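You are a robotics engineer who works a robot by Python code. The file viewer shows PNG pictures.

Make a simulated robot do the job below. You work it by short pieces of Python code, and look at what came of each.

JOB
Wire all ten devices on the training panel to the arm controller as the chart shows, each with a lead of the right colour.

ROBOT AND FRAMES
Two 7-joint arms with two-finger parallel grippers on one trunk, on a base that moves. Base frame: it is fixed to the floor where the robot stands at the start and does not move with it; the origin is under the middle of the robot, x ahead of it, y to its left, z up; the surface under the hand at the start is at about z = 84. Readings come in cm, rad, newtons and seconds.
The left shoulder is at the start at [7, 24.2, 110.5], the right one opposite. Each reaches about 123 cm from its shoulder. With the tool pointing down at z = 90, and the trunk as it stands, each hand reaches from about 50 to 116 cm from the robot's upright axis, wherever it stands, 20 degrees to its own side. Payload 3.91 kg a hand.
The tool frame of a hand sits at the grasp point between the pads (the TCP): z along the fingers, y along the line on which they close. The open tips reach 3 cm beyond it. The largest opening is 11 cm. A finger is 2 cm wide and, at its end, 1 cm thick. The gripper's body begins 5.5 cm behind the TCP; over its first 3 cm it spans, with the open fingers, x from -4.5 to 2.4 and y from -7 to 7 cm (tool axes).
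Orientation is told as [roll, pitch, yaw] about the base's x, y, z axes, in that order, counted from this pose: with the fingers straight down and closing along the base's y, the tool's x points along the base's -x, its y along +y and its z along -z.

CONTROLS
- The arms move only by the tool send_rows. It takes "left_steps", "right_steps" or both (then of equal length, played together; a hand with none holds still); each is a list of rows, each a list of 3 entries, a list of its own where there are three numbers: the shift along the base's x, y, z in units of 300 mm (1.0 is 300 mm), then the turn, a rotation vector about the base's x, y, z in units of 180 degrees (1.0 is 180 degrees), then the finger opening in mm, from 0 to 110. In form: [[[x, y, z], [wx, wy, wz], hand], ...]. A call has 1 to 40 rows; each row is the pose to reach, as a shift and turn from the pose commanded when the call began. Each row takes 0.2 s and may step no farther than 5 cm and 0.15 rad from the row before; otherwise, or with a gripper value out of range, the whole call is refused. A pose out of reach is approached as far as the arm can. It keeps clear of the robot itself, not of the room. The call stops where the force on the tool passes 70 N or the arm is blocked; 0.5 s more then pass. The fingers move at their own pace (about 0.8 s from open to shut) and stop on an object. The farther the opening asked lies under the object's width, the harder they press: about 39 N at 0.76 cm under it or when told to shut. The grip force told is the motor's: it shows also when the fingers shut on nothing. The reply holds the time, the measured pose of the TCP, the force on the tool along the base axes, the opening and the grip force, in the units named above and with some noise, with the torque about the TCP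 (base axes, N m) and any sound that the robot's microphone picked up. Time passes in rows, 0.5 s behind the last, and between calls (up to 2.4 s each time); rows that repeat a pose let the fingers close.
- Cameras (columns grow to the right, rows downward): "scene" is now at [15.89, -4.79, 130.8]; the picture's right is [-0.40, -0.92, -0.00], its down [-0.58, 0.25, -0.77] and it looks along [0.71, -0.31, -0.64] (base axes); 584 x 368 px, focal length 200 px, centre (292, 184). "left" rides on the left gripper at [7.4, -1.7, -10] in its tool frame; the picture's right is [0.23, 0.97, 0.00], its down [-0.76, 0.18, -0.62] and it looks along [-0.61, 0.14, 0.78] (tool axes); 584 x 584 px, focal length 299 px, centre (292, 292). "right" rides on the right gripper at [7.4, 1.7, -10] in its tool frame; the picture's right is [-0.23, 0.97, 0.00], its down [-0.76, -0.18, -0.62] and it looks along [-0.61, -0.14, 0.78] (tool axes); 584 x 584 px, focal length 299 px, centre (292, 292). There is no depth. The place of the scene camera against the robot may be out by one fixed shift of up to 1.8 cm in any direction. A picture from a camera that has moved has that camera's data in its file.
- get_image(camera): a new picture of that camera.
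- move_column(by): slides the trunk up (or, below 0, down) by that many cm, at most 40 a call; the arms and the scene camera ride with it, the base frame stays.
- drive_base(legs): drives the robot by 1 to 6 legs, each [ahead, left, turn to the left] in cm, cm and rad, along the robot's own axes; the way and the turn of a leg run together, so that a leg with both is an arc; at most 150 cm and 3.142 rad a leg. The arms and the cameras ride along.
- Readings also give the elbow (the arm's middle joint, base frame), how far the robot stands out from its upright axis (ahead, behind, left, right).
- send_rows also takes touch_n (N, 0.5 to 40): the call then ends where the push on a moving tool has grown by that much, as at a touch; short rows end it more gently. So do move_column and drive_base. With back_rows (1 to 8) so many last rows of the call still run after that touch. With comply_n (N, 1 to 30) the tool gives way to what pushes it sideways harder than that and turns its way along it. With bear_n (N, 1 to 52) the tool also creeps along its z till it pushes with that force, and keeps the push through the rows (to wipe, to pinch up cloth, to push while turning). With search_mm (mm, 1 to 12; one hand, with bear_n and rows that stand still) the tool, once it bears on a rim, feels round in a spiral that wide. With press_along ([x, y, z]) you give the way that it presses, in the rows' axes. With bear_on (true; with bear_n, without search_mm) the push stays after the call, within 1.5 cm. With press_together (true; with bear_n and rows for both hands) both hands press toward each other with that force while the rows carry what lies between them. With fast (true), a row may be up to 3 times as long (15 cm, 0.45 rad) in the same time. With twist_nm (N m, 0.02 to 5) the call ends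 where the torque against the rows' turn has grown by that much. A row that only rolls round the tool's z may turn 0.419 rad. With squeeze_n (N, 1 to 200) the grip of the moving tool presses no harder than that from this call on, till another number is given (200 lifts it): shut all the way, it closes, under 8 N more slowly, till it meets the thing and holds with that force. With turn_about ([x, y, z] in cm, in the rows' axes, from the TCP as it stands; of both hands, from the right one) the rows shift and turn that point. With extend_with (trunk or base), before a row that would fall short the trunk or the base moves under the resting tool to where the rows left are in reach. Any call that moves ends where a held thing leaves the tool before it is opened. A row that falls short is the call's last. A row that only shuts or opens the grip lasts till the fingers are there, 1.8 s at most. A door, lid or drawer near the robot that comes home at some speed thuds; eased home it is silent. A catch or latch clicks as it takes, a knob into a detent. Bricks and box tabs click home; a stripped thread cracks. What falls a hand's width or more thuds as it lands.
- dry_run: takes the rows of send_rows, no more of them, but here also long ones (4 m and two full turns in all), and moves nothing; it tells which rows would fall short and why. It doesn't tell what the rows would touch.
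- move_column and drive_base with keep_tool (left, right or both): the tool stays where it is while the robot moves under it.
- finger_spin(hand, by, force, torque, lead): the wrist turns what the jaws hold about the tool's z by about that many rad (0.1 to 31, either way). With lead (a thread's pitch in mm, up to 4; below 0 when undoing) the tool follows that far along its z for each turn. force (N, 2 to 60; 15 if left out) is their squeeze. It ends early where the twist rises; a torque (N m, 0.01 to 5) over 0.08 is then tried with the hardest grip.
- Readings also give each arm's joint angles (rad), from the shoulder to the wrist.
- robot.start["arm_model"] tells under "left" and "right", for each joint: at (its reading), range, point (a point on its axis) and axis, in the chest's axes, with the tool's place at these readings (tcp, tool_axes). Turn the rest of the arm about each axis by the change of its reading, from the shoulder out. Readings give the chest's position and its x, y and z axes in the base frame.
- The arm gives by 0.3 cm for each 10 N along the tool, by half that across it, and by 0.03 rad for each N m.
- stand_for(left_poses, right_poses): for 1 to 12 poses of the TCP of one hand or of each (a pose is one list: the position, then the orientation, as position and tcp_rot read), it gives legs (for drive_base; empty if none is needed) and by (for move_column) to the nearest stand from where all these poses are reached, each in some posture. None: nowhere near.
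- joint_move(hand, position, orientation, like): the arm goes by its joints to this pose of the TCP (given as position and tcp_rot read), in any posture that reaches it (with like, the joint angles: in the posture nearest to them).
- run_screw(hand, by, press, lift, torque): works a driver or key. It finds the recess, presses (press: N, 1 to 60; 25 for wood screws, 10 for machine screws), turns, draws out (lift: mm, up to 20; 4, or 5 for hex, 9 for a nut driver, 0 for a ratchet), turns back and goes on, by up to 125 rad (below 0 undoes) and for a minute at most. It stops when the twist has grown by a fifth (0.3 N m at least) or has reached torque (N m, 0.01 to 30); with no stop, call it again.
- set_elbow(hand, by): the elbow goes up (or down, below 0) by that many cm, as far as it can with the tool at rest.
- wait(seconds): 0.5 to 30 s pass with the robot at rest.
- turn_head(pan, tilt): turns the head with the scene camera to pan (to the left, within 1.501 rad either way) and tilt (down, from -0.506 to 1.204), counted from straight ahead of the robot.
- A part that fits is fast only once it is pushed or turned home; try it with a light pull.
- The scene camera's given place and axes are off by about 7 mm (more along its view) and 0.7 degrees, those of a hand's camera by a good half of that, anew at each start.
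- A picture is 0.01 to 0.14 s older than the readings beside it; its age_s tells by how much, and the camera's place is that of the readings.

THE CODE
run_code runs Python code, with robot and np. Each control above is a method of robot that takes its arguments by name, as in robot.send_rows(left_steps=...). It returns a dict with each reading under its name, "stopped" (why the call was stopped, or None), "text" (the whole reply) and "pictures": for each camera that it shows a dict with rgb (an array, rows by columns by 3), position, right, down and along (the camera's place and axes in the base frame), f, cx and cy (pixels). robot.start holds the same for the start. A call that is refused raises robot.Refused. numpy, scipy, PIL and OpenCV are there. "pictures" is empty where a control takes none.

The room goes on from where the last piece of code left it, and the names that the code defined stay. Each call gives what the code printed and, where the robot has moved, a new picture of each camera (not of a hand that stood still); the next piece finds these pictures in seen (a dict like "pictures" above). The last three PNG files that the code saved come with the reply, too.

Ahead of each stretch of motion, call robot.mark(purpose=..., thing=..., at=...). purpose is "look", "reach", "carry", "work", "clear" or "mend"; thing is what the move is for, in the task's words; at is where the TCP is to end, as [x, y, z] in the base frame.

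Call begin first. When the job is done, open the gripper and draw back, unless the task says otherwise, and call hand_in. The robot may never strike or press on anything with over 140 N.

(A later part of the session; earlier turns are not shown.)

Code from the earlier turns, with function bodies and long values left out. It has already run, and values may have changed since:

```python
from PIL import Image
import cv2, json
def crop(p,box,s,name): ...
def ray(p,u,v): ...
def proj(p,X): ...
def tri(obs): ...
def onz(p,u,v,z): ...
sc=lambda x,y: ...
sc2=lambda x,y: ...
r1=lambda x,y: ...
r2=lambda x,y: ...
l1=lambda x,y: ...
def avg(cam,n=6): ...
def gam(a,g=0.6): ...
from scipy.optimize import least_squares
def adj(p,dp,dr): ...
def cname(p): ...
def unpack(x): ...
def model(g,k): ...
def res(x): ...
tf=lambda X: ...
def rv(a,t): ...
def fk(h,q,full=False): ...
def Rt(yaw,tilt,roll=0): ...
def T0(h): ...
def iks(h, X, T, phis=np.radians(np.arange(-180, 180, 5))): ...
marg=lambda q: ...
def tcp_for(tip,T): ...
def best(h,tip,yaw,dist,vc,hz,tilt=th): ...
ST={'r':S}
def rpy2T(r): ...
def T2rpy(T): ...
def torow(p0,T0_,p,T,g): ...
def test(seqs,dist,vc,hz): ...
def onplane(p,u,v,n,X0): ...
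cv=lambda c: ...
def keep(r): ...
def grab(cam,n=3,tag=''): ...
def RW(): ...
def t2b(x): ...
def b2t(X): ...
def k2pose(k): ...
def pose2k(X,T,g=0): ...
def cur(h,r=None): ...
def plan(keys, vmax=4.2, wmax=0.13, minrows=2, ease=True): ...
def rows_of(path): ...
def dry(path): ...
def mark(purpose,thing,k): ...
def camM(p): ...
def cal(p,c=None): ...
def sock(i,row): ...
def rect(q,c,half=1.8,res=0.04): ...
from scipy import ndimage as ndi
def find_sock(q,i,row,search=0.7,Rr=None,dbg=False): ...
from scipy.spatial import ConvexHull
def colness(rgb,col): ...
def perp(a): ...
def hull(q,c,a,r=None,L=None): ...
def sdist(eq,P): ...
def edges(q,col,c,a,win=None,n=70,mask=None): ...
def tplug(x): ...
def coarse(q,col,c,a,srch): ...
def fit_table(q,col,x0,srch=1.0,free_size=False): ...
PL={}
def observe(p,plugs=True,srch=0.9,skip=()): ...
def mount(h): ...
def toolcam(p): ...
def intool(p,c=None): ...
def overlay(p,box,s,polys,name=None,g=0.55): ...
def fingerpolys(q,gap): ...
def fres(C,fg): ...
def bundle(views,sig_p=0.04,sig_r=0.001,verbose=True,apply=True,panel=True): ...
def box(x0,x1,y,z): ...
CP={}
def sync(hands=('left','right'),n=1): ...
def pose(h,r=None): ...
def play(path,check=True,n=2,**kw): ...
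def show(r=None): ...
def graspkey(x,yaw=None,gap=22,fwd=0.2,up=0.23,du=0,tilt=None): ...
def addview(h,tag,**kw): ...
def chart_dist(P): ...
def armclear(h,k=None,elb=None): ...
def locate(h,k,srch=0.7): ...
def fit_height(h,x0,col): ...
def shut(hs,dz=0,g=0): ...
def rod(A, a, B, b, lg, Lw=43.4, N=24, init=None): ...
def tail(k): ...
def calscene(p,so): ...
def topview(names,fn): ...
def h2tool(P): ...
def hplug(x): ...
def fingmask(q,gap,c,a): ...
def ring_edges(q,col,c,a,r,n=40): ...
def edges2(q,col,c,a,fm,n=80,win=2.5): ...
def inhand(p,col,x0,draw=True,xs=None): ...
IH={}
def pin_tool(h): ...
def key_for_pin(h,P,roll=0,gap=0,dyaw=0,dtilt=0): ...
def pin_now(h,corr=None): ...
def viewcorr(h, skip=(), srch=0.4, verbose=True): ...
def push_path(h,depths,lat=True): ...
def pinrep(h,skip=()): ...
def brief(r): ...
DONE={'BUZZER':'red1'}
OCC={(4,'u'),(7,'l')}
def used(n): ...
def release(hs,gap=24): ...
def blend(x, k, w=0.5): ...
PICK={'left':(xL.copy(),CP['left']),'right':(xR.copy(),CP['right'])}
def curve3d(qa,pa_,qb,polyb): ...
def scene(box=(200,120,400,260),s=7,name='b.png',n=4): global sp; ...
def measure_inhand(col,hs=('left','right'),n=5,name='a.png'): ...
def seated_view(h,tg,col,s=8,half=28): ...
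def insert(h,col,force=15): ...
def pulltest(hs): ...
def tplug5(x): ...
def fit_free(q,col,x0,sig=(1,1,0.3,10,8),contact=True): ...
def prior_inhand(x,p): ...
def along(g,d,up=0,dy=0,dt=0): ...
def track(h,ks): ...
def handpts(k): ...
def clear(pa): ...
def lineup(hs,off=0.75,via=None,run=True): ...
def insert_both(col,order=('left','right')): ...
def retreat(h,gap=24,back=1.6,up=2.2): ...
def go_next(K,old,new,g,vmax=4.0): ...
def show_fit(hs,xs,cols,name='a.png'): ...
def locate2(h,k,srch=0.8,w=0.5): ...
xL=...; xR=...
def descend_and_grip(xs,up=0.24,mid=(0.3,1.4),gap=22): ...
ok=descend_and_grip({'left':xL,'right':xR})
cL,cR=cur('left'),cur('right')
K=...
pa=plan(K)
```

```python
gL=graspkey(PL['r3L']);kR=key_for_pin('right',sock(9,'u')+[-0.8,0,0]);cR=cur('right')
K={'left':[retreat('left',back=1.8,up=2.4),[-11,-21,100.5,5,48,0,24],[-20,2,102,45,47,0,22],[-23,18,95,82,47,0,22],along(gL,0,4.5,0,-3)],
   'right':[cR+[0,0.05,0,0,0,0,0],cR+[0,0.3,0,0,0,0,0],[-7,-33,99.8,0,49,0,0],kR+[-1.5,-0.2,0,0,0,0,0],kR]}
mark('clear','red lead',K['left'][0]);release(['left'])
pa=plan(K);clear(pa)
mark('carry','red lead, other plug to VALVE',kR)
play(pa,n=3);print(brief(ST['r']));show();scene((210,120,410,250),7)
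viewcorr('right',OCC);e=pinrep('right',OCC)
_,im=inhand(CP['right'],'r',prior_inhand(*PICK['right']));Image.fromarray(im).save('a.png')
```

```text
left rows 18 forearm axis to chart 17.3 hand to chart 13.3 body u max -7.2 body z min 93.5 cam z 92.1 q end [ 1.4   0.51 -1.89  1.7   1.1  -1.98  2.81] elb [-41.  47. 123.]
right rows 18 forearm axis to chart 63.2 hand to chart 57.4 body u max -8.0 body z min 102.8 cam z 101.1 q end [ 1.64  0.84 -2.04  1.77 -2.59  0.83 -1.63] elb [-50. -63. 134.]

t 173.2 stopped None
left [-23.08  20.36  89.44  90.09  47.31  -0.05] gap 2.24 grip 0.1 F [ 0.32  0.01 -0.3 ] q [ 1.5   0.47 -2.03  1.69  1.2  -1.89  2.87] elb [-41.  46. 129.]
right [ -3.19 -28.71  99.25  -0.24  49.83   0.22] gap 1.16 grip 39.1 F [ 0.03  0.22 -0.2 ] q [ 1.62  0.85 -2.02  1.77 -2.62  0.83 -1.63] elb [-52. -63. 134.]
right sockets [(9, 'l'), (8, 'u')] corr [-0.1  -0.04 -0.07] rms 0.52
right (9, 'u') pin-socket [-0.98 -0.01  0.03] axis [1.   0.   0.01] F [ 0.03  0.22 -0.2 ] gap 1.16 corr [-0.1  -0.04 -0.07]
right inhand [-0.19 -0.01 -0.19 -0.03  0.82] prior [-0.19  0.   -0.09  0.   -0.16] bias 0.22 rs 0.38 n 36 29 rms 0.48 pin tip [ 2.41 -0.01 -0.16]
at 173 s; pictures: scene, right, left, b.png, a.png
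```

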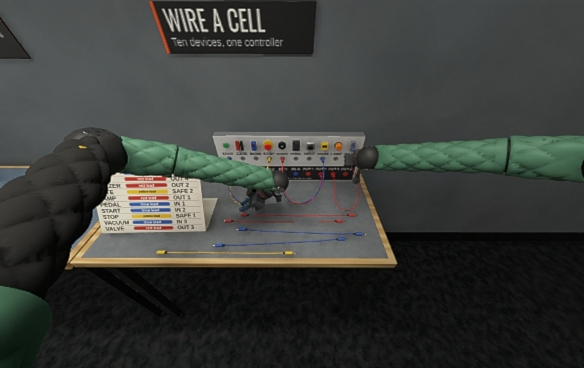

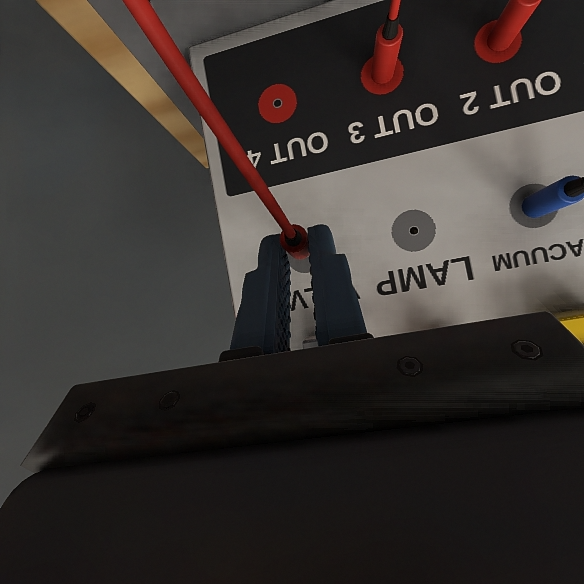

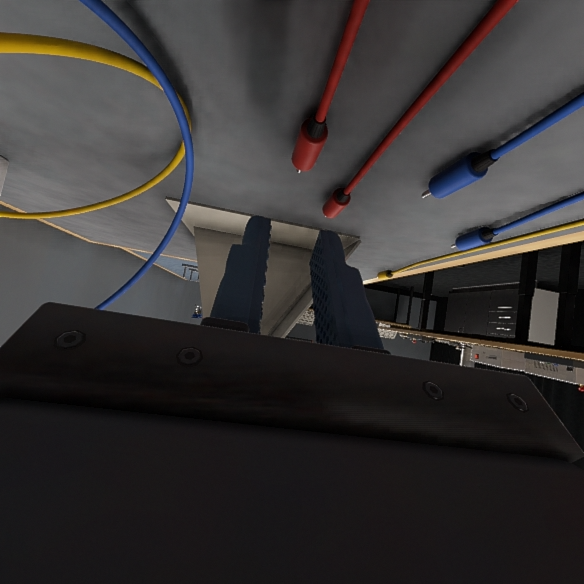

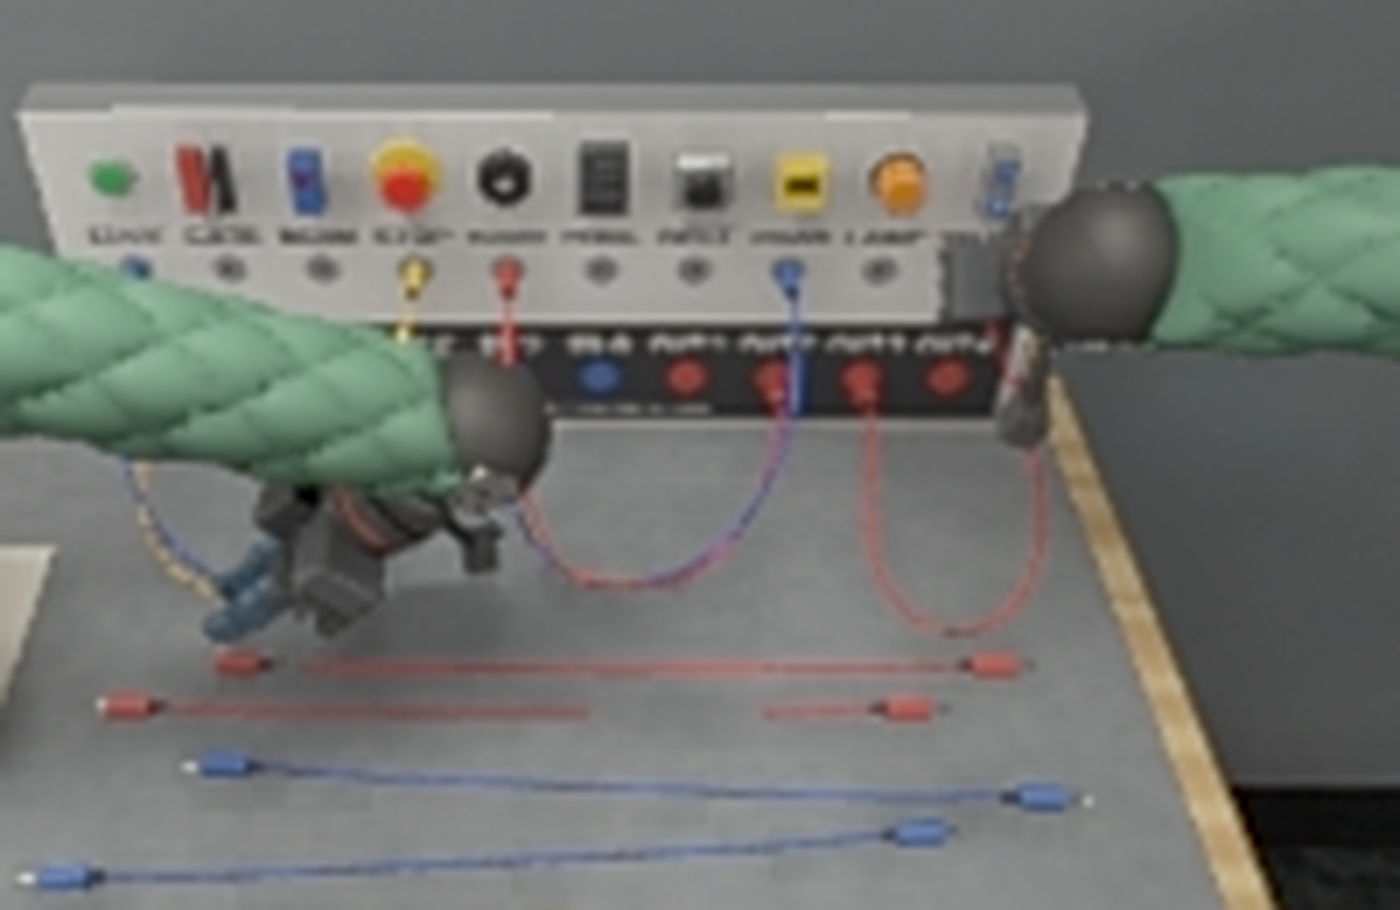

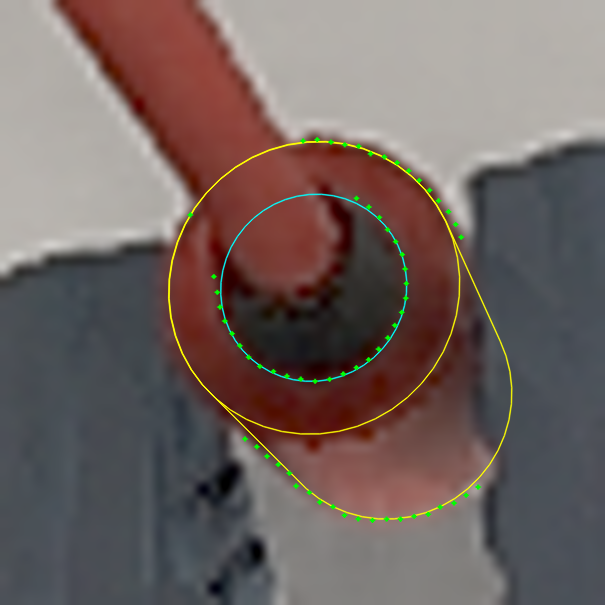

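```python
ok=insert_both('r',('right',));print(ok)
if ok:
    DONE['VALVE']='r2';used('r2')
    gR=graspkey(PL['r3R'])
    K={'right':[retreat('right',back=1.8,up=1.8),[-12,-29,104,-20,48,0,24],[-21.5,-28.5,98,-70,47,0,22],along(gR,0,4.5,0,-3)]}
    go_next(K,'red lead','next red lead',gR);scene((210,120,410,250),7)
    xL=locate2('left','r3L');xR=locate2('right','r3R');show_fit(['left','right'],[xL,xR],'r')
```

```text
right (9, 'u') pin-socket [-0.98 -0.01  0.03] axis [1.   0.   0.01] F [ 0.03  0.22 -0.2 ] gap 1.16 corr [-0.1  -0.04 -0.07]
heard: snap | stopped in row 9 (right hand): the force on the tool changed by as much as was asked; the comman
right (9, 'u') pin-socket [1.15 0.06 0.03] axis [1.   0.   0.01] F [-2.44 -0.01  0.  ] gap 1.16 corr [-0.04  0.05 -0.15]
pull: stopped in row 2 (right hand): the force on the tool changed by as much as was asked; the commanded pose now l
   right moved 0.00 F [-0.14 -0.79  0.5 ]
right (9, 'u') pin-socket [1.15 0.06 0.03] axis [1.   0.   0.01] F [-0.14 -0.79  0.5 ] gap 1.16 corr [-0.05  0.05 -0.15]
True

t 180.7 stopped None
left [-23.06  20.4   89.46  90.04  47.25  -0.06] gap 2.24 grip 0.1 F [-0.01  0.63 -0.1 ] q [ 1.49  0.47 -2.03  1.69  1.19 -1.88  2.87] elb [-41.  45. 129.]
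right [-23.   -27.97  89.51 -90.2   47.     0.08] gap 2.26 grip 0.1 F [ 0.01 -0.32  0.3 ] q [ 1.49  0.58 -2.02  1.73 -2.02  1.87 -0.33] elb [-43. -52. 129.]
arm clear 18.653945396776276
r3L seen [-23.06  19.74  84.83  90.41   0.73] shift [-0.11 -0.45  0.12  0.41] 99 0.83
r3R seen [-23.01 -27.71  84.78 -90.2    1.31] shift [-0.05  0.32  0.07 -0.2 ] 106 0.76
at 181 s; pictures: scene, right, b.png, a.png
```

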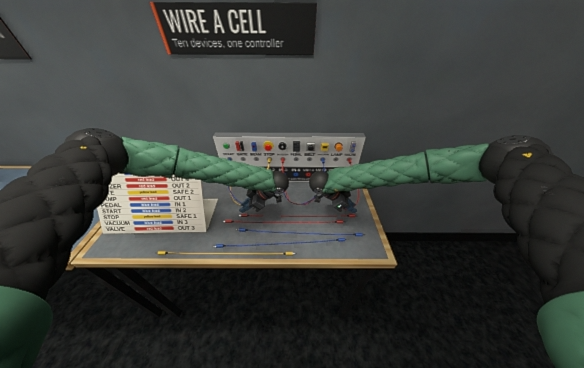

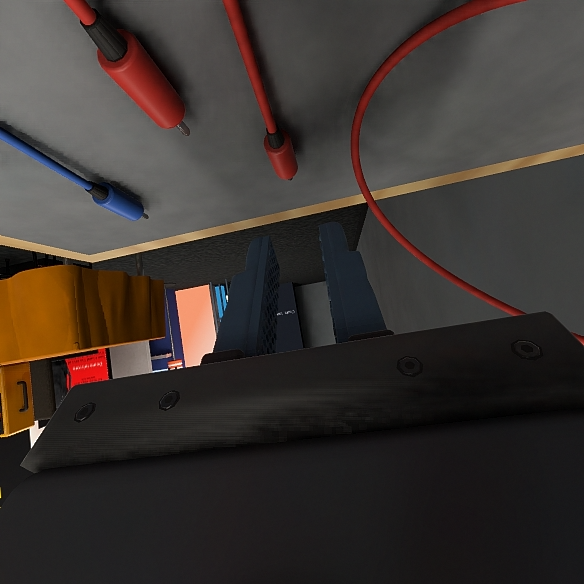

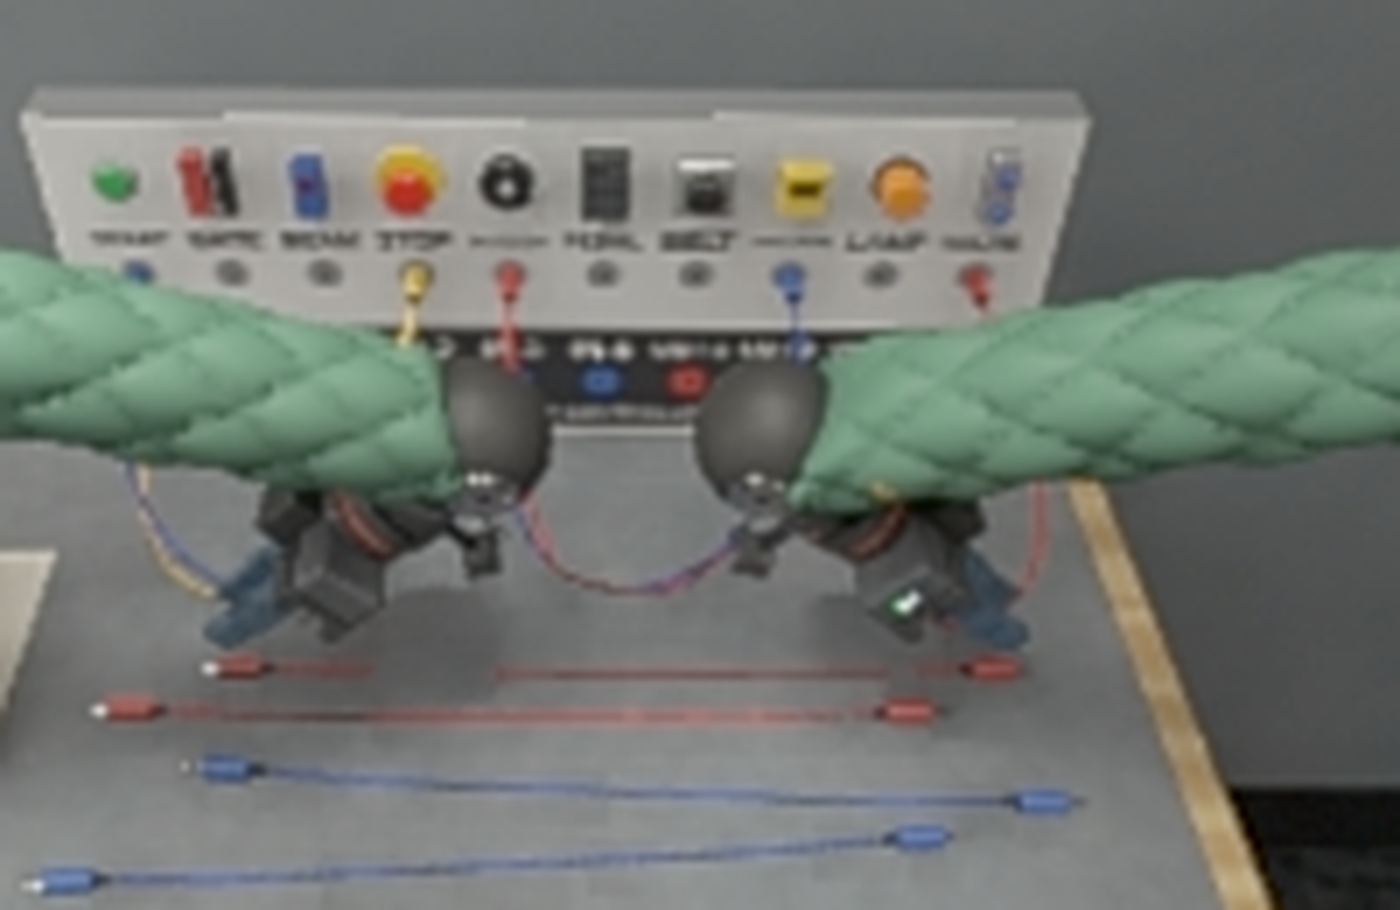

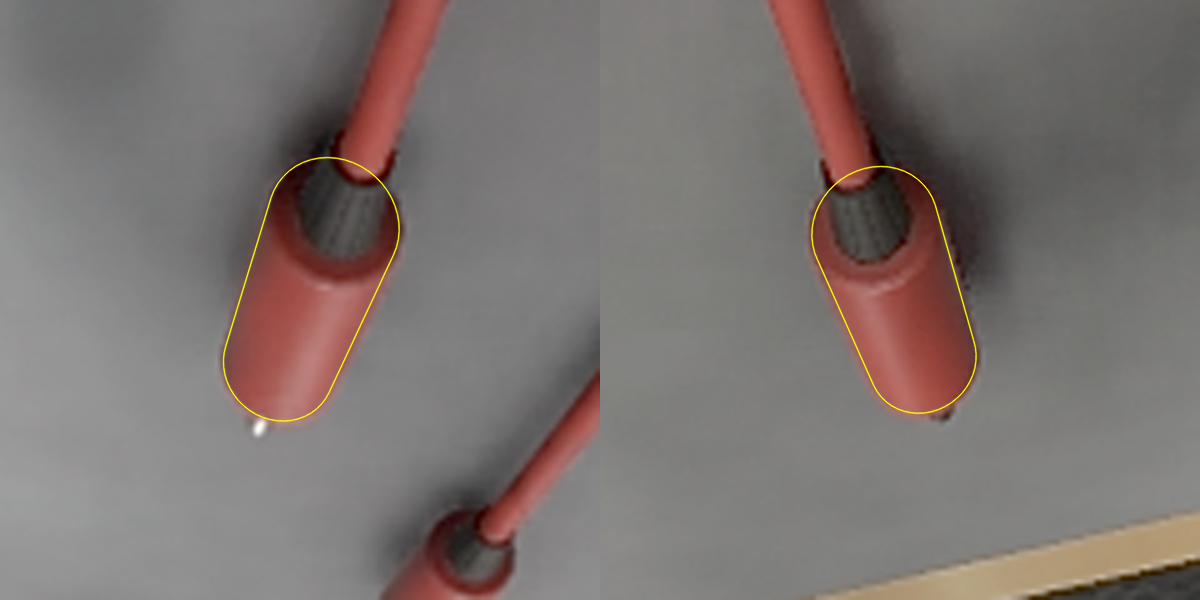

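```python
xL=locate2('left','r3L',w=0.7);xR=locate2('right','r3R',w=0.7)
ok=descend_and_grip({'left':xL,'right':xR});print(ok)
```

```text
r3L seen [-23.06  19.74  84.83  90.41   0.73] shift [-0.11 -0.45  0.12  0.41] 99 0.83
r3R seen [-23.01 -27.71  84.78 -90.2    1.31] shift [-0.05  0.32  0.07 -0.2 ] 106 0.76

tip-target {'left': array([0.09, 0.1 , 0.03]), 'right': array([ 0.01, -0.08,  0.05])}
{'left': (1.15, array([1.04, 0.05, 0.1 ]), array([-0.25,  0.  , -0.23,  0.  ,  0.26])), 'right': (1.16, array([ 0.53, -1.19,  1.2 ]), array([-0.21,  0.  , -0.11,  0.  , -0.03]))}
True
at 185 s; pictures: scene, right, left
```

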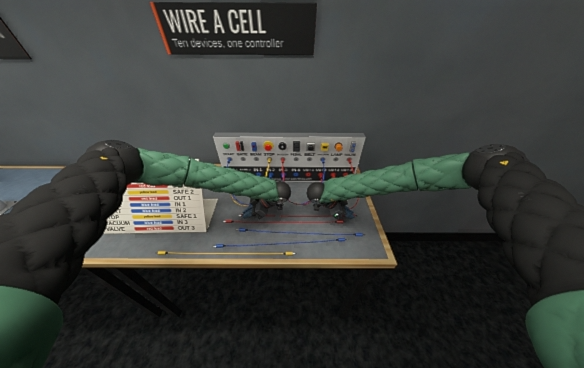

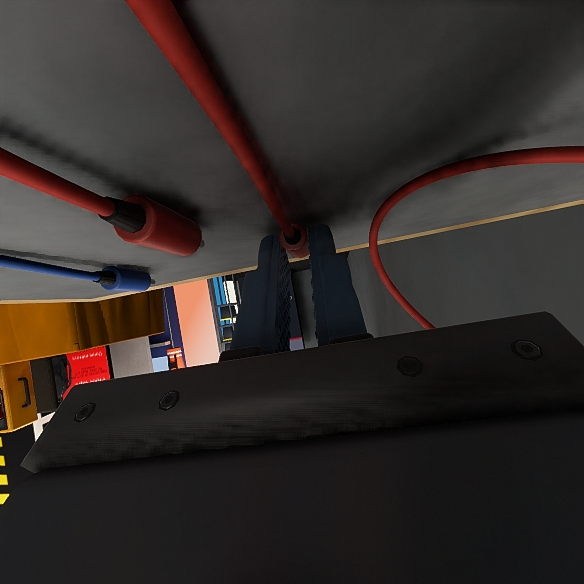

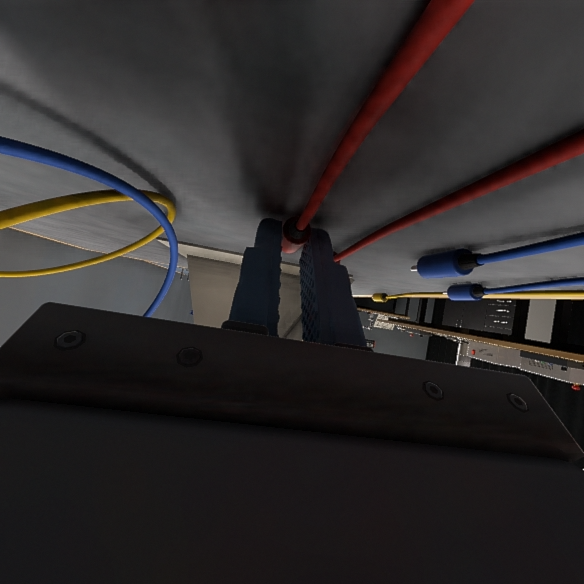

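```python
TG={'left':(6,'l'),'right':(8,'u')};ROLL={'left':-8,'right':8}
cL,cR=cur('left'),cur('right')
K={'left':[cL+[-0.4,-0.2,2.5,0,0,0,0],[-23,14,97,58,49,0,0],[-15,-4,99.5,18,49,-4,0],[-6.5,-9.4,95.5,0,49,-8,0]],
   'right':[cR+[-0.4,0.2,2.5,0,0,0,0],[-23,-27,98,-60,49,0,0],[-15,-25,102,-18,49,4,0],[-6.5,-22.5,99.5,0,49,8,0]]}
pa=plan(K);clear(pa)
K2={'left':K['left']+[[-1.1,-9.6,89.7,0,49,-8,0]],'right':K['right']+[[-1.1,-22.4,99.2,0,49,8,0]]};t=dry(plan(K2));print(t)
if 'every' in t:
    mark('carry','red lead, LAMP to OUT 1',[-3,cv(6),89.7,0,50,0])
    play(pa,n=1);print(brief(ST['r']));show();scene((210,120,410,250),7)
    measure_inhand('r')
```

```text
left rows 16 forearm axis to chart 17.6 hand to chart 13.6 body u max -11.3 body z min 90.7 cam z 88.9 q end [ 1.63  0.24 -2.11  1.63  0.58 -1.    1.99] elb [-36.  34. 135.]
right rows 16 forearm axis to chart 45.5 hand to chart 46.2 body u max -11.3 body z min 90.5 cam z 88.7 q end [ 1.76  0.77 -2.21  1.85 -2.65  0.76 -1.32] elb [-48. -60. 139.]
every row is in reach

t 188.8 stopped None
left [-6.38 -9.49 95.44 -0.   49.15 -7.67] gap 1.15 grip 39.4 F [0.34 0.23 0.4 ] q [ 1.65  0.24 -2.13  1.64  0.57 -1.    2.01] elb [-37.  34. 136.]
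right [ -6.46 -22.5   99.59   0.08  48.77   8.01] gap 1.16 grip 38.5 F [ 0.22 -0.03 -0.4 ] q [ 1.7   0.8  -2.11  1.86 -2.63  0.8  -1.41] elb [-50. -61. 137.]
left inhand [-0.26 -0.   -0.25  1.29  0.89] prior [-0.25  0.   -0.23  0.    0.26] bias 0.38 rs 0.37 n 32 28 rms 0.70 pin tip [ 2.34  0.06 -0.21]
right inhand [-0.22  0.   -0.27  0.67  1.3 ] prior [-0.21  0.   -0.11  0.   -0.03] bias 0.17 rs 0.38 n 36 28 rms 0.42 pin tip [ 2.38  0.03 -0.21]
at 189 s; pictures: scene, right, left, b.png, a.png
```

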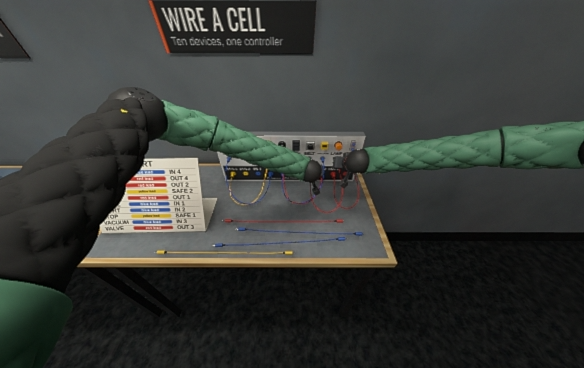

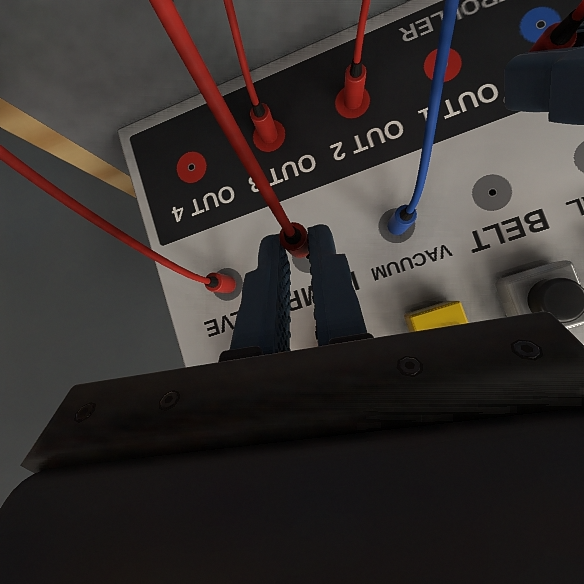

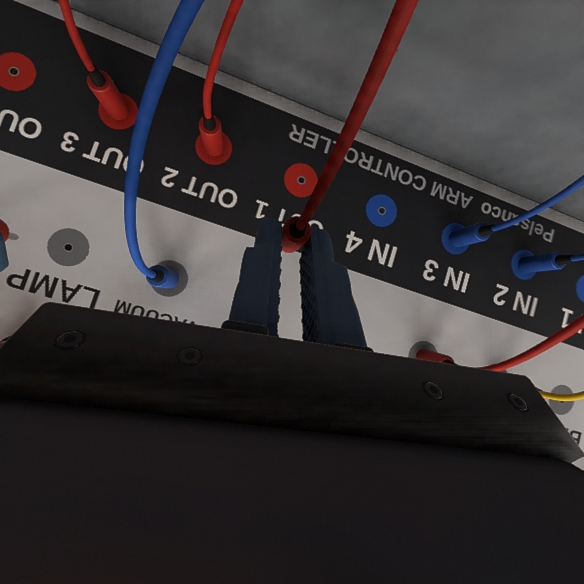

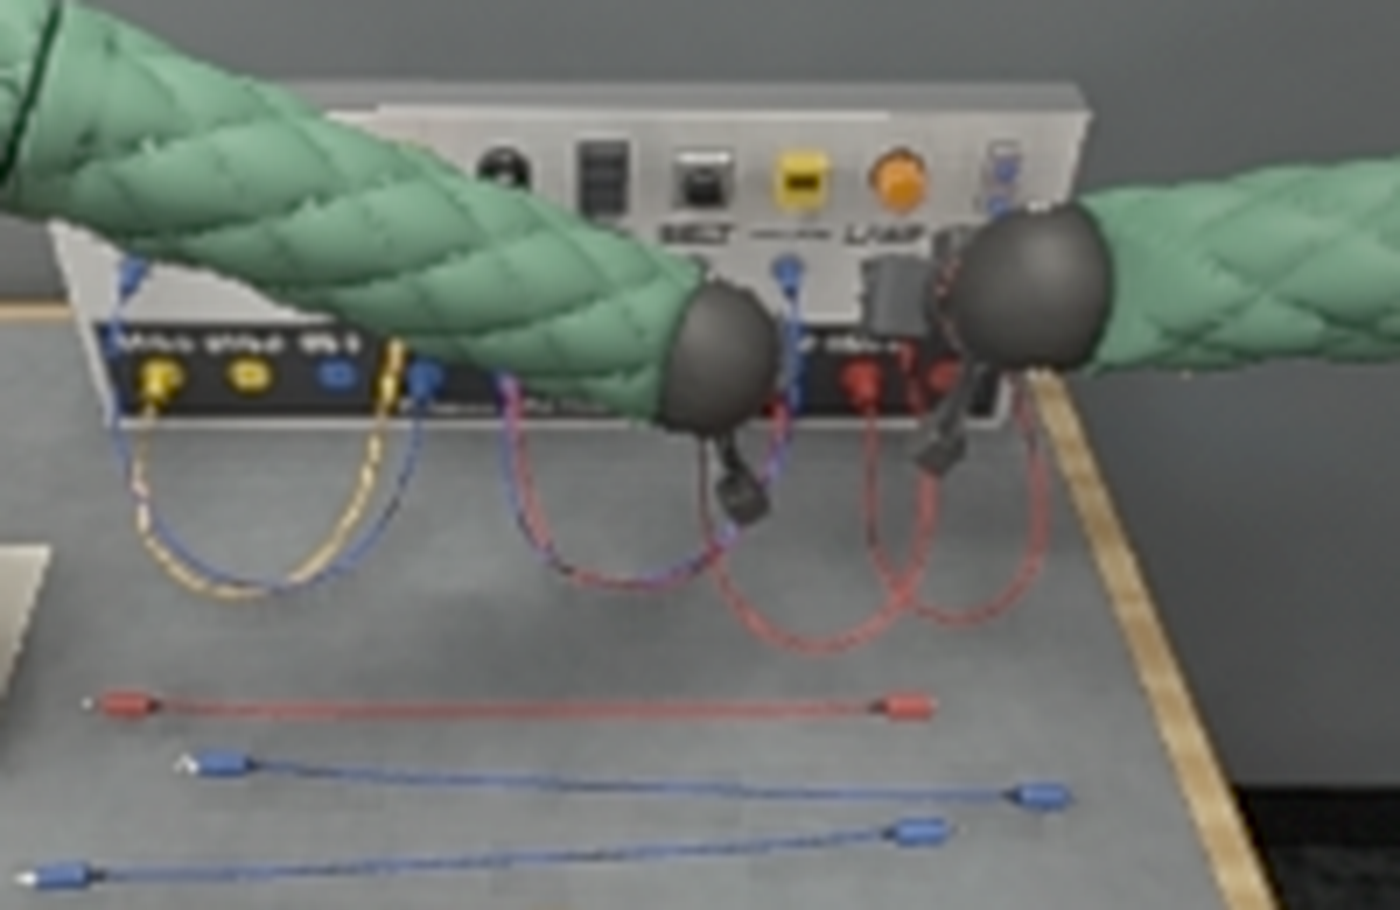

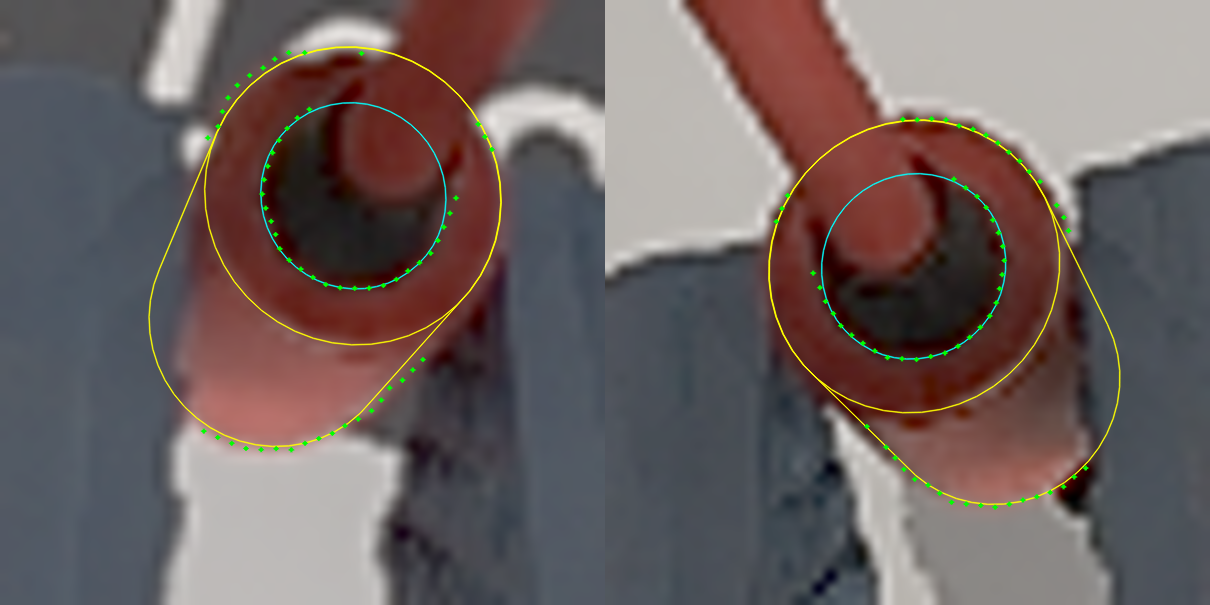

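```python
e=lineup(['left','right'])
for h in TG: viewcorr(h,OCC)
```

```text
left (6, 'l') pin-socket [-0.82 -0.   -0.03] axis [ 1. -0.  0.] F [-0.64 -1.18 -0.4 ] gap 1.15 corr [-0.01 -0.01 -0.15]
right (8, 'u') pin-socket [-0.83 -0.13  0.07] axis [1.   0.   0.01] F [ 0.22  0.29 -0.6 ] gap 1.16 corr [0.05 0.05 0.  ]
left sockets [(5, 'l')] corr [-0.01 -0.01 -0.15] rms 0.64
right sockets [(9, 'l'), (6, 'u')] corr [0.05 0.05 0.  ] rms 0.28
at 190 s; pictures: scene, right, left
```

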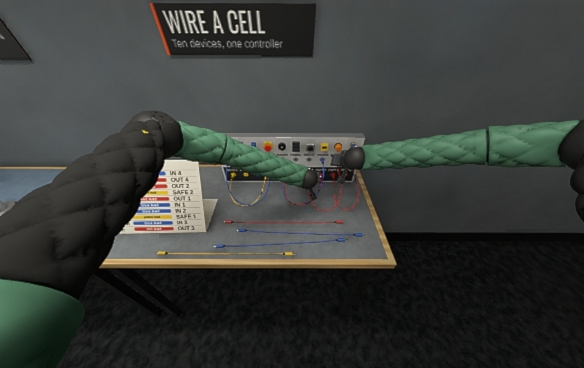

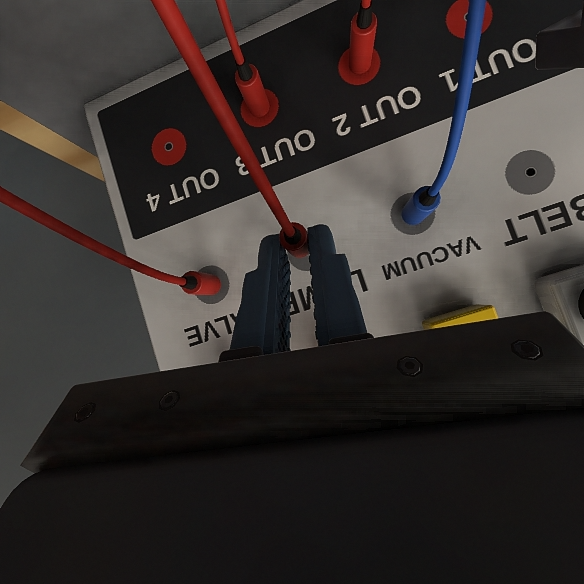

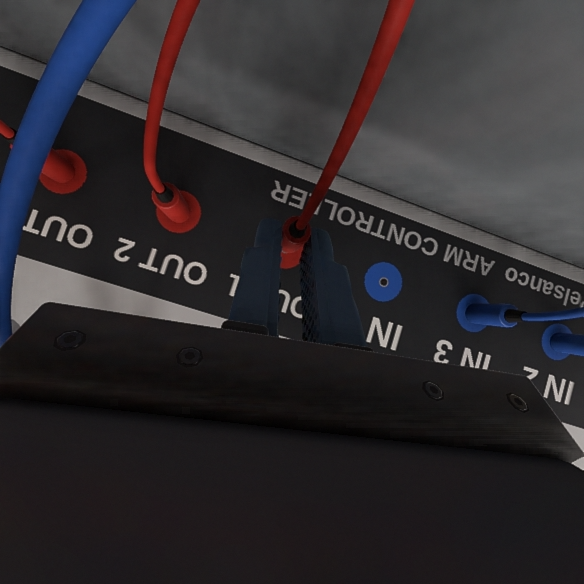

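```python
def rim_points(p,q,i,row,shift=np.zeros(3)):
    c=sock(i,row)+shift;ang=np.radians(np.arange(0,360,6));rs=np.arange(0.88,1.5,0.01)
    X=t2b(c+np.stack([0*np.outer(ang,rs),np.outer(np.cos(ang),rs),np.outer(np.sin(ang),rs)],-1))
    if ((X-q['position'])@q['along']).min()<3: return np.zeros((0,2))
    uv=proj(q,X);ok=(uv.min((1,2))>1)&(uv.max((1,2))<583)
    if ok.sum()<8: return np.zeros((0,2))
    f=p['_f'];pr=np.stack([ndi.map_coordinates(f[...,k],[uv[...,1]-0.5,uv[...,0]-0.5],order=1,mode='nearest') for k in range(3)],-1)
    m=np.zeros((584,584),np.uint8)
    if (i,row) in OCC or any(TG.get(h)==(i,row) for h in TG):
        if (i,row) in OCC: cv2.fillConvexPoly(m,np.round(hull(q,t2b(c+[-1.8,0,0]),RW()[:,0],0.8,3.7)[0]*16).astype(np.int32),1,shift=4)
    m|=p['_m'];ui=np.clip(uv.astype(int),0,583);ok&=~m[ui[...,1],ui[...,0]].any(1)
    ins=pr[:,:8].mean(1);out=pr[:,-8:].mean(1)
    if row=='l':
        col='yybbbbrrrr'[i];ok&=(colness(ins[None],col)[0]>20)&(np.ptp(out,axis=1)<9)&(out.mean(1)<0.7*ins.max(1));g=pr.max(2)
    else:
        ok&=(np.ptp(ins,axis=1)<14)&(np.ptp(out,axis=1)<18)&(out.mean(1)>1.35*ins.mean(1))&(out.mean(1)<2.6*ins.mean(1));g=-pr.mean(2)
    hi=g[:,:8].mean(1);lw=g[:,-8:].mean(1);nrm=(g-lw[:,None])/np.maximum(hi-lw,1)[:,None]
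    ok&=(nrm.min(1)>-0.35)&(nrm.max(1)<1.45)
    if ok.sum()<5: return np.zeros((0,2))
    re=rs[0]+0.01*(np.clip(nrm,0,1).sum(1)-0.5)
    return proj(q,t2b(c+np.c_[0*ang,re*np.cos(ang),re*np.sin(ang)]))[ok]
def viewcorr(h,skip=(),srch=0.4,verbose=True,ret=False):
    p=CP[h];q=cal(p);p['_f']=ndi.gaussian_filter(p['rgb'].astype(float),(0.5,0.5,0));qt=intool(p)
    m=np.zeros((584,584),np.uint8)
    for s in(-1,1):
        uv=proj(qt,np.array([[x,s*(p['gap']/2+y),z] for x in(-1.05,1.05) for y in(-0.02,1.75) for z in(-5,3.05)]));cv2.fillConvexPoly(m,np.round(uv[ConvexHull(uv).vertices]*16).astype(np.int32),1,shift=4)
    uv=proj(qt,np.array([[2.3,-7.2,-5.4],[2.3,7.2,-5.4]]));cv2.fillPoly(m,[np.array([uv[0],uv[1],[2000,2000],[-2000,2000]]).astype(np.int32)],1)
    if p['gap']<1.5 and h in IH: cv2.fillConvexPoly(m,np.round(hull(qt,*hplug(IH[h]),0.68,2.7)[0]*16).astype(np.int32),1,shift=4)
    p['_m']=m;d=np.zeros(8)
    for it in range(2):
        qq=adj(q,RW()@d[:3],d[3:6]);E=[(i,row,rim_points(p,qq,i,row)) for row in 'lu' for i in range(10)];E=[e for e in E if len(e[2])]
        if not E: print(h,'no rims seen');return np.zeros(3)
        UV=np.vstack([e[2] for e in E]);Cc=np.vstack([np.tile(sock(e[0],e[1]),(len(e[2]),1)) for e in E]);isu=np.concatenate([[e[1]=='u']*len(e[2]) for e in E])
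        def f(d):
            qq=adj(q,RW()@d[:3],d[3:6]);D=(qq['along']+np.outer((UV[:,0]-292)/q['f'],qq['right'])+np.outer((UV[:,1]-292)/q['f'],qq['down']))@RW();o=b2t(qq['position'])
            X=o+D*(-o[0]/D[:,:1]);return np.r_[(np.linalg.norm(X-Cc,axis=1)-1.2-np.where(isu,d[6],d[7]))/0.04,d[:3]/0.1,d[3:6]/0.001,d[6:]/0.03]
        s=least_squares(f,d,loss='soft_l1',x_scale=[.1]*3+[.001]*3+[.03]*2);d=s.x
    Xp=t2b(pin_now(h)[0]);corr=d[:3]+np.cross(d[3:6],Xp-q['position'])@RW()
    if verbose: print(h,'rims',[(e[0],e[1],len(e[2])) for e in E],'corr',corr,'rms %.2f'%np.sqrt(np.mean(s.fun**2)),d[6:])
    return (corr,adj(q,RW()@d[:3],d[3:6]),UV) if ret else corr
ims=[]
for h in TG:
    c,qq,UV=viewcorr(h,ret=True);ims.append(overlay(CP[h],(0,0,584,380),1.2,[([e],(0,255,0),False) for e in UV]));pinrep(h)
Image.fromarray(np.hstack(ims)).save('a.png')
```

```text
left rims [(3, 'l', 21), (4, 'l', 33), (5, 'l', 60), (6, 'l', 6), (7, 'l', 25), (8, 'l', 25)] corr [ 0.05  0.01 -0.16] rms 0.29 [0.   0.03]
left (6, 'l') pin-socket [-0.77  0.02 -0.03] axis [ 1. -0.  0.] F [-0.64 -1.18 -0.4 ] gap 1.15 corr [ 0.05  0.01 -0.16]
right rims [(6, 'l', 30), (7, 'l', 23), (8, 'l', 21), (9, 'l', 60), (6, 'u', 60), (7, 'u', 28), (8, 'u', 6), (9, 'u', 22)] corr [ 0.05  0.04 -0.  ] rms 0.24 [0.01 0.02]
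right (8, 'u') pin-socket [-0.83 -0.14  0.06] axis [1.   0.   0.01] F [ 0.22  0.29 -0.6 ] gap 1.16 corr [ 0.05  0.04 -0.  ]
at 190 s; pictures: a.png
```

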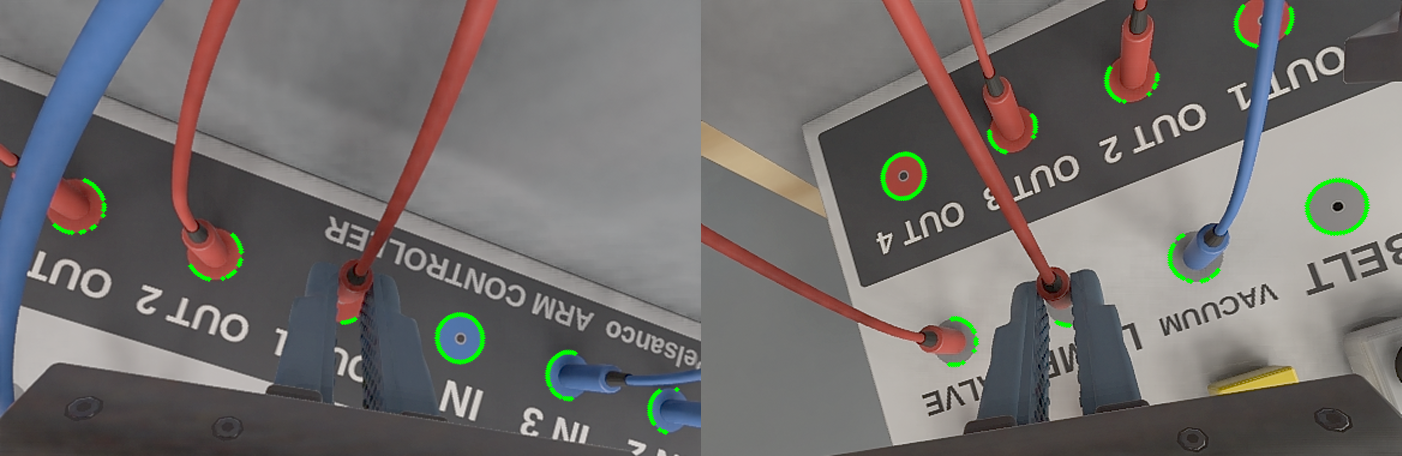

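```python
ok=insert_both('r');print(ok);scene((210,120,410,250),7)
```

```text
left (6, 'l') pin-socket [-0.77  0.02 -0.03] axis [ 1. -0.  0.] F [-0.64 -1.18 -0.4 ] gap 1.15 corr [ 0.05  0.01 -0.16]
heard: snap | stopped in row 10 (left hand): the force on the tool changed by as much as was asked; the comman
left (6, 'l') pin-socket [1.07 0.05 0.04] axis [ 1. -0.  0.] F [-1.3   0.07 -1.1 ] gap 1.15 corr [ 0.04  0.08 -0.07]
right (8, 'u') pin-socket [-0.78 -0.12  0.07] axis [1.   0.   0.01] F [-0.3   0.85  0.  ] gap 1.16 corr [ 0.06  0.05 -0.01]
heard: snap | stopped in row 10 (right hand): the force on the tool changed by as much as was asked; the comma
right (8, 'u') pin-socket [1.2  0.06 0.08] axis [1.   0.   0.01] F [-2.15 -2.03  1.  ] gap 1.16 corr [-0.03  0.03 -0.08]
pull: 
   left moved 0.01 F [-0.07 -1.3  -0.9 ]
   right moved 0.21 F [ 0.9  -0.74  1.4 ]
left (6, 'l') pin-socket [1.07 0.05 0.04] axis [ 1. -0.  0.] F [-0.07 -1.3  -0.9 ] gap 1.15 corr [0.02 0.11 0.13]
right (8, 'u') pin-socket [1.2  0.06 0.08] axis [1.   0.   0.02] F [ 0.9  -0.74  1.4 ] gap 1.16 corr [-0.23  0.01 -0.04]
True
at 196 s; pictures: scene, right, left, b.png
```

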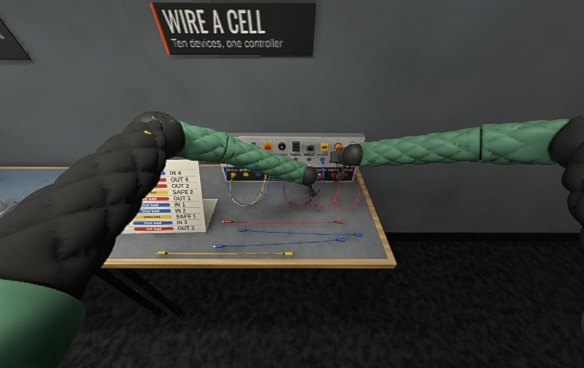

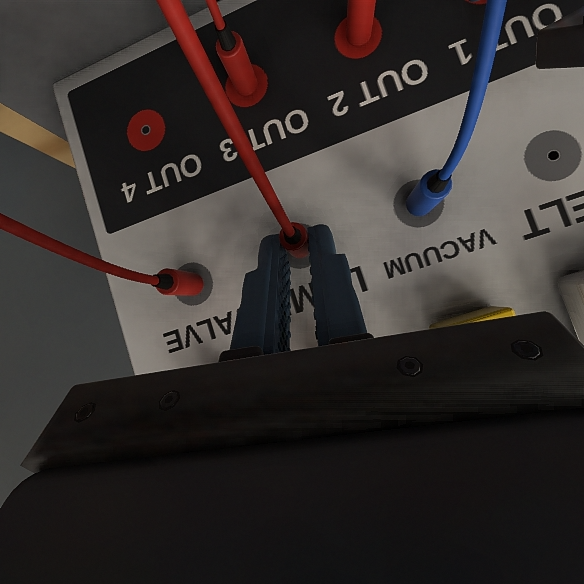

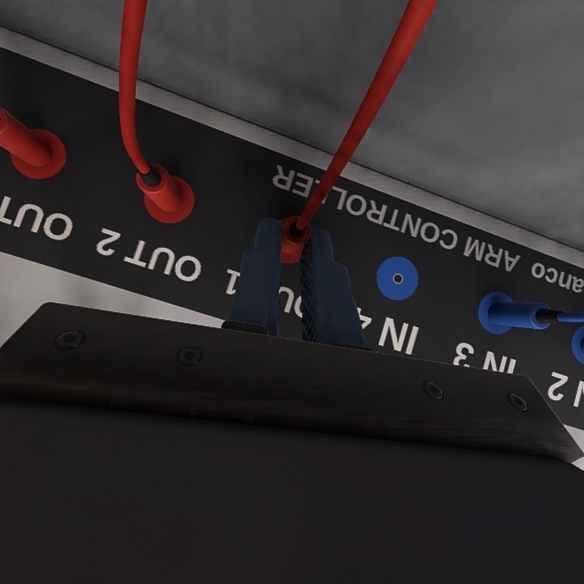

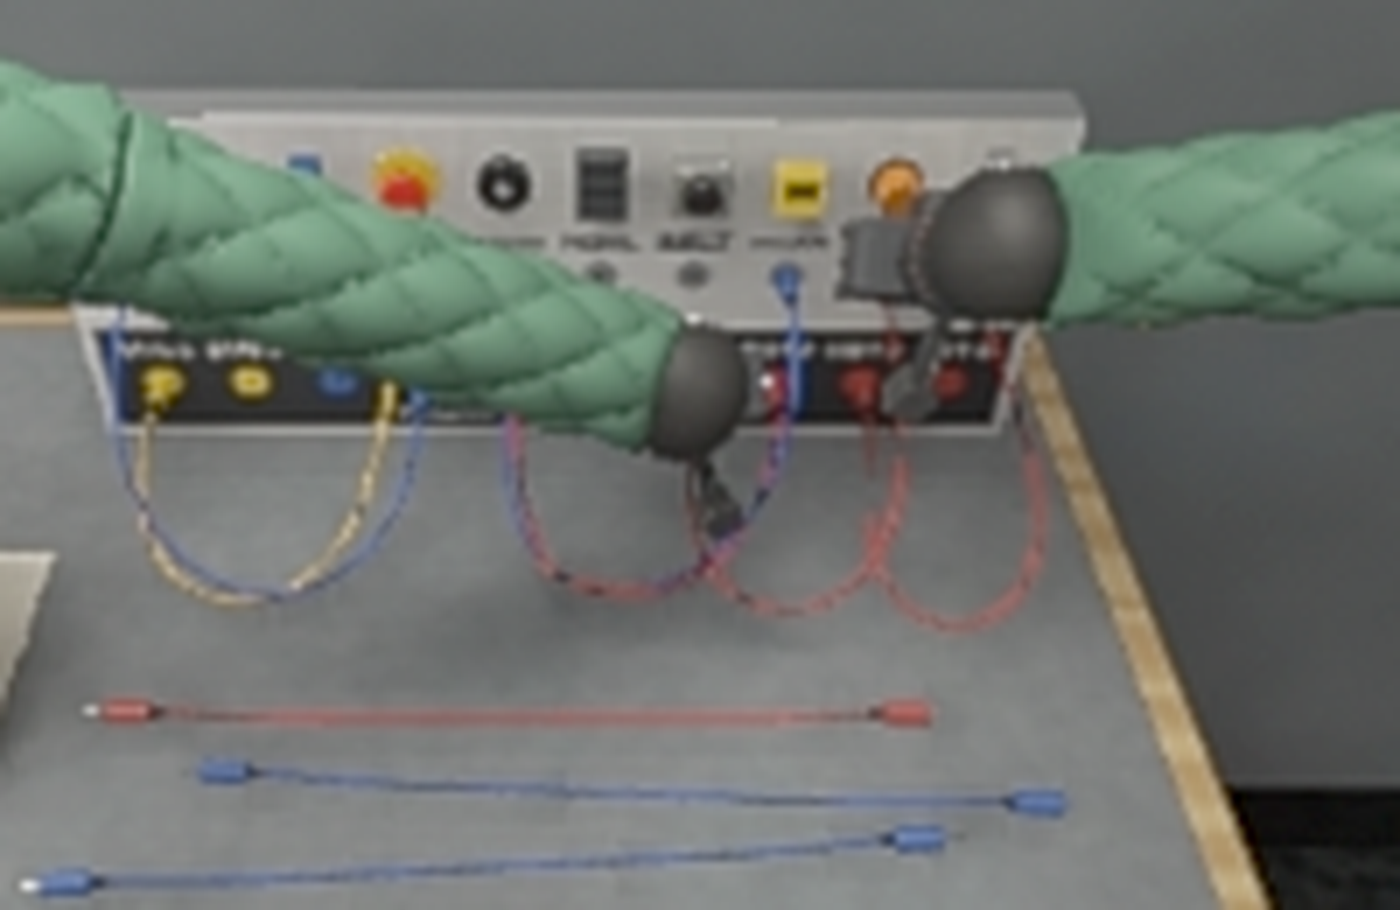

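```python
DONE['LAMP']='r3';used('r3')
gL=graspkey(PL['r4L']);gR=graspkey(PL['r4R'])
K={'left':[retreat('left',back=1.3,up=3),[-6,-8.5,98.5,2,47,-6,24],[-18,6,103,35,47,-2,22],[-26,23,96,80,47,0,22],along(gL,0,4.5,0,-3)],
   'right':[retreat('right',back=1.8,up=1.8),[-8,-23.5,104,-4,48,6,24],[-18,-24,104,-35,47,2,22],[-26,-22.5,96,-80,47,0,22],along(gR,0,4.5,0,-3)]}
pa=plan(K);clear(pa);t=dry(pa);print(t)
if 'every' in t:
    go_next(K,'red lead','last red lead',gL,3.8);scene((210,120,410,250),7)
    xL=locate2('left','r4L',w=0.6);xR=locate2('right','r4R',w=0.7);show_fit(['left','right'],[xL,xR],'r')
```

```text
left rows 17 forearm axis to chart 17.5 hand to chart 7.5 body u max -6.8 body z min 93.5 cam z 92.1 q end [ 1.55  0.57 -2.11  1.8   1.19 -1.84  2.88] elb [-42.  50. 130.]
right rows 17 forearm axis to chart 40.8 hand to chart 41.2 body u max -6.9 body z min 93.5 cam z 92.1 q end [ 1.42  0.54 -1.93  1.78 -2.01  1.97 -0.25] elb [-41. -49. 125.]
every row is in reach

t 202.3 stopped None
left [-26.04  26.22  89.48  89.66  46.93  -0.09] gap 2.18 grip 0.0 F [-1.08  0.36  0.5 ] q [ 1.54  0.56 -2.11  1.8   1.18 -1.83  2.89] elb [-43.  50. 131.]
right [-26.35 -22.05  89.53 -89.88  46.83   0.04] gap 2.19 grip 0.0 F [0.28 0.42 0.3 ] q [ 1.55  0.48 -2.12  1.77 -1.89  1.83 -0.2 ] elb [-41. -47. 132.]
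arm clear 17.992971332120057
r4L seen [-26.31  25.78  84.82  90.12   0.63] shift [-0.31 -0.22  0.12  0.36] 94 0.71
r4R seen [-26.33 -21.73  84.86 -90.02   1.36] shift [-0.02  0.18  0.16  0.22] 107 0.88
at 202 s; pictures: scene, right, left, b.png, a.png
```

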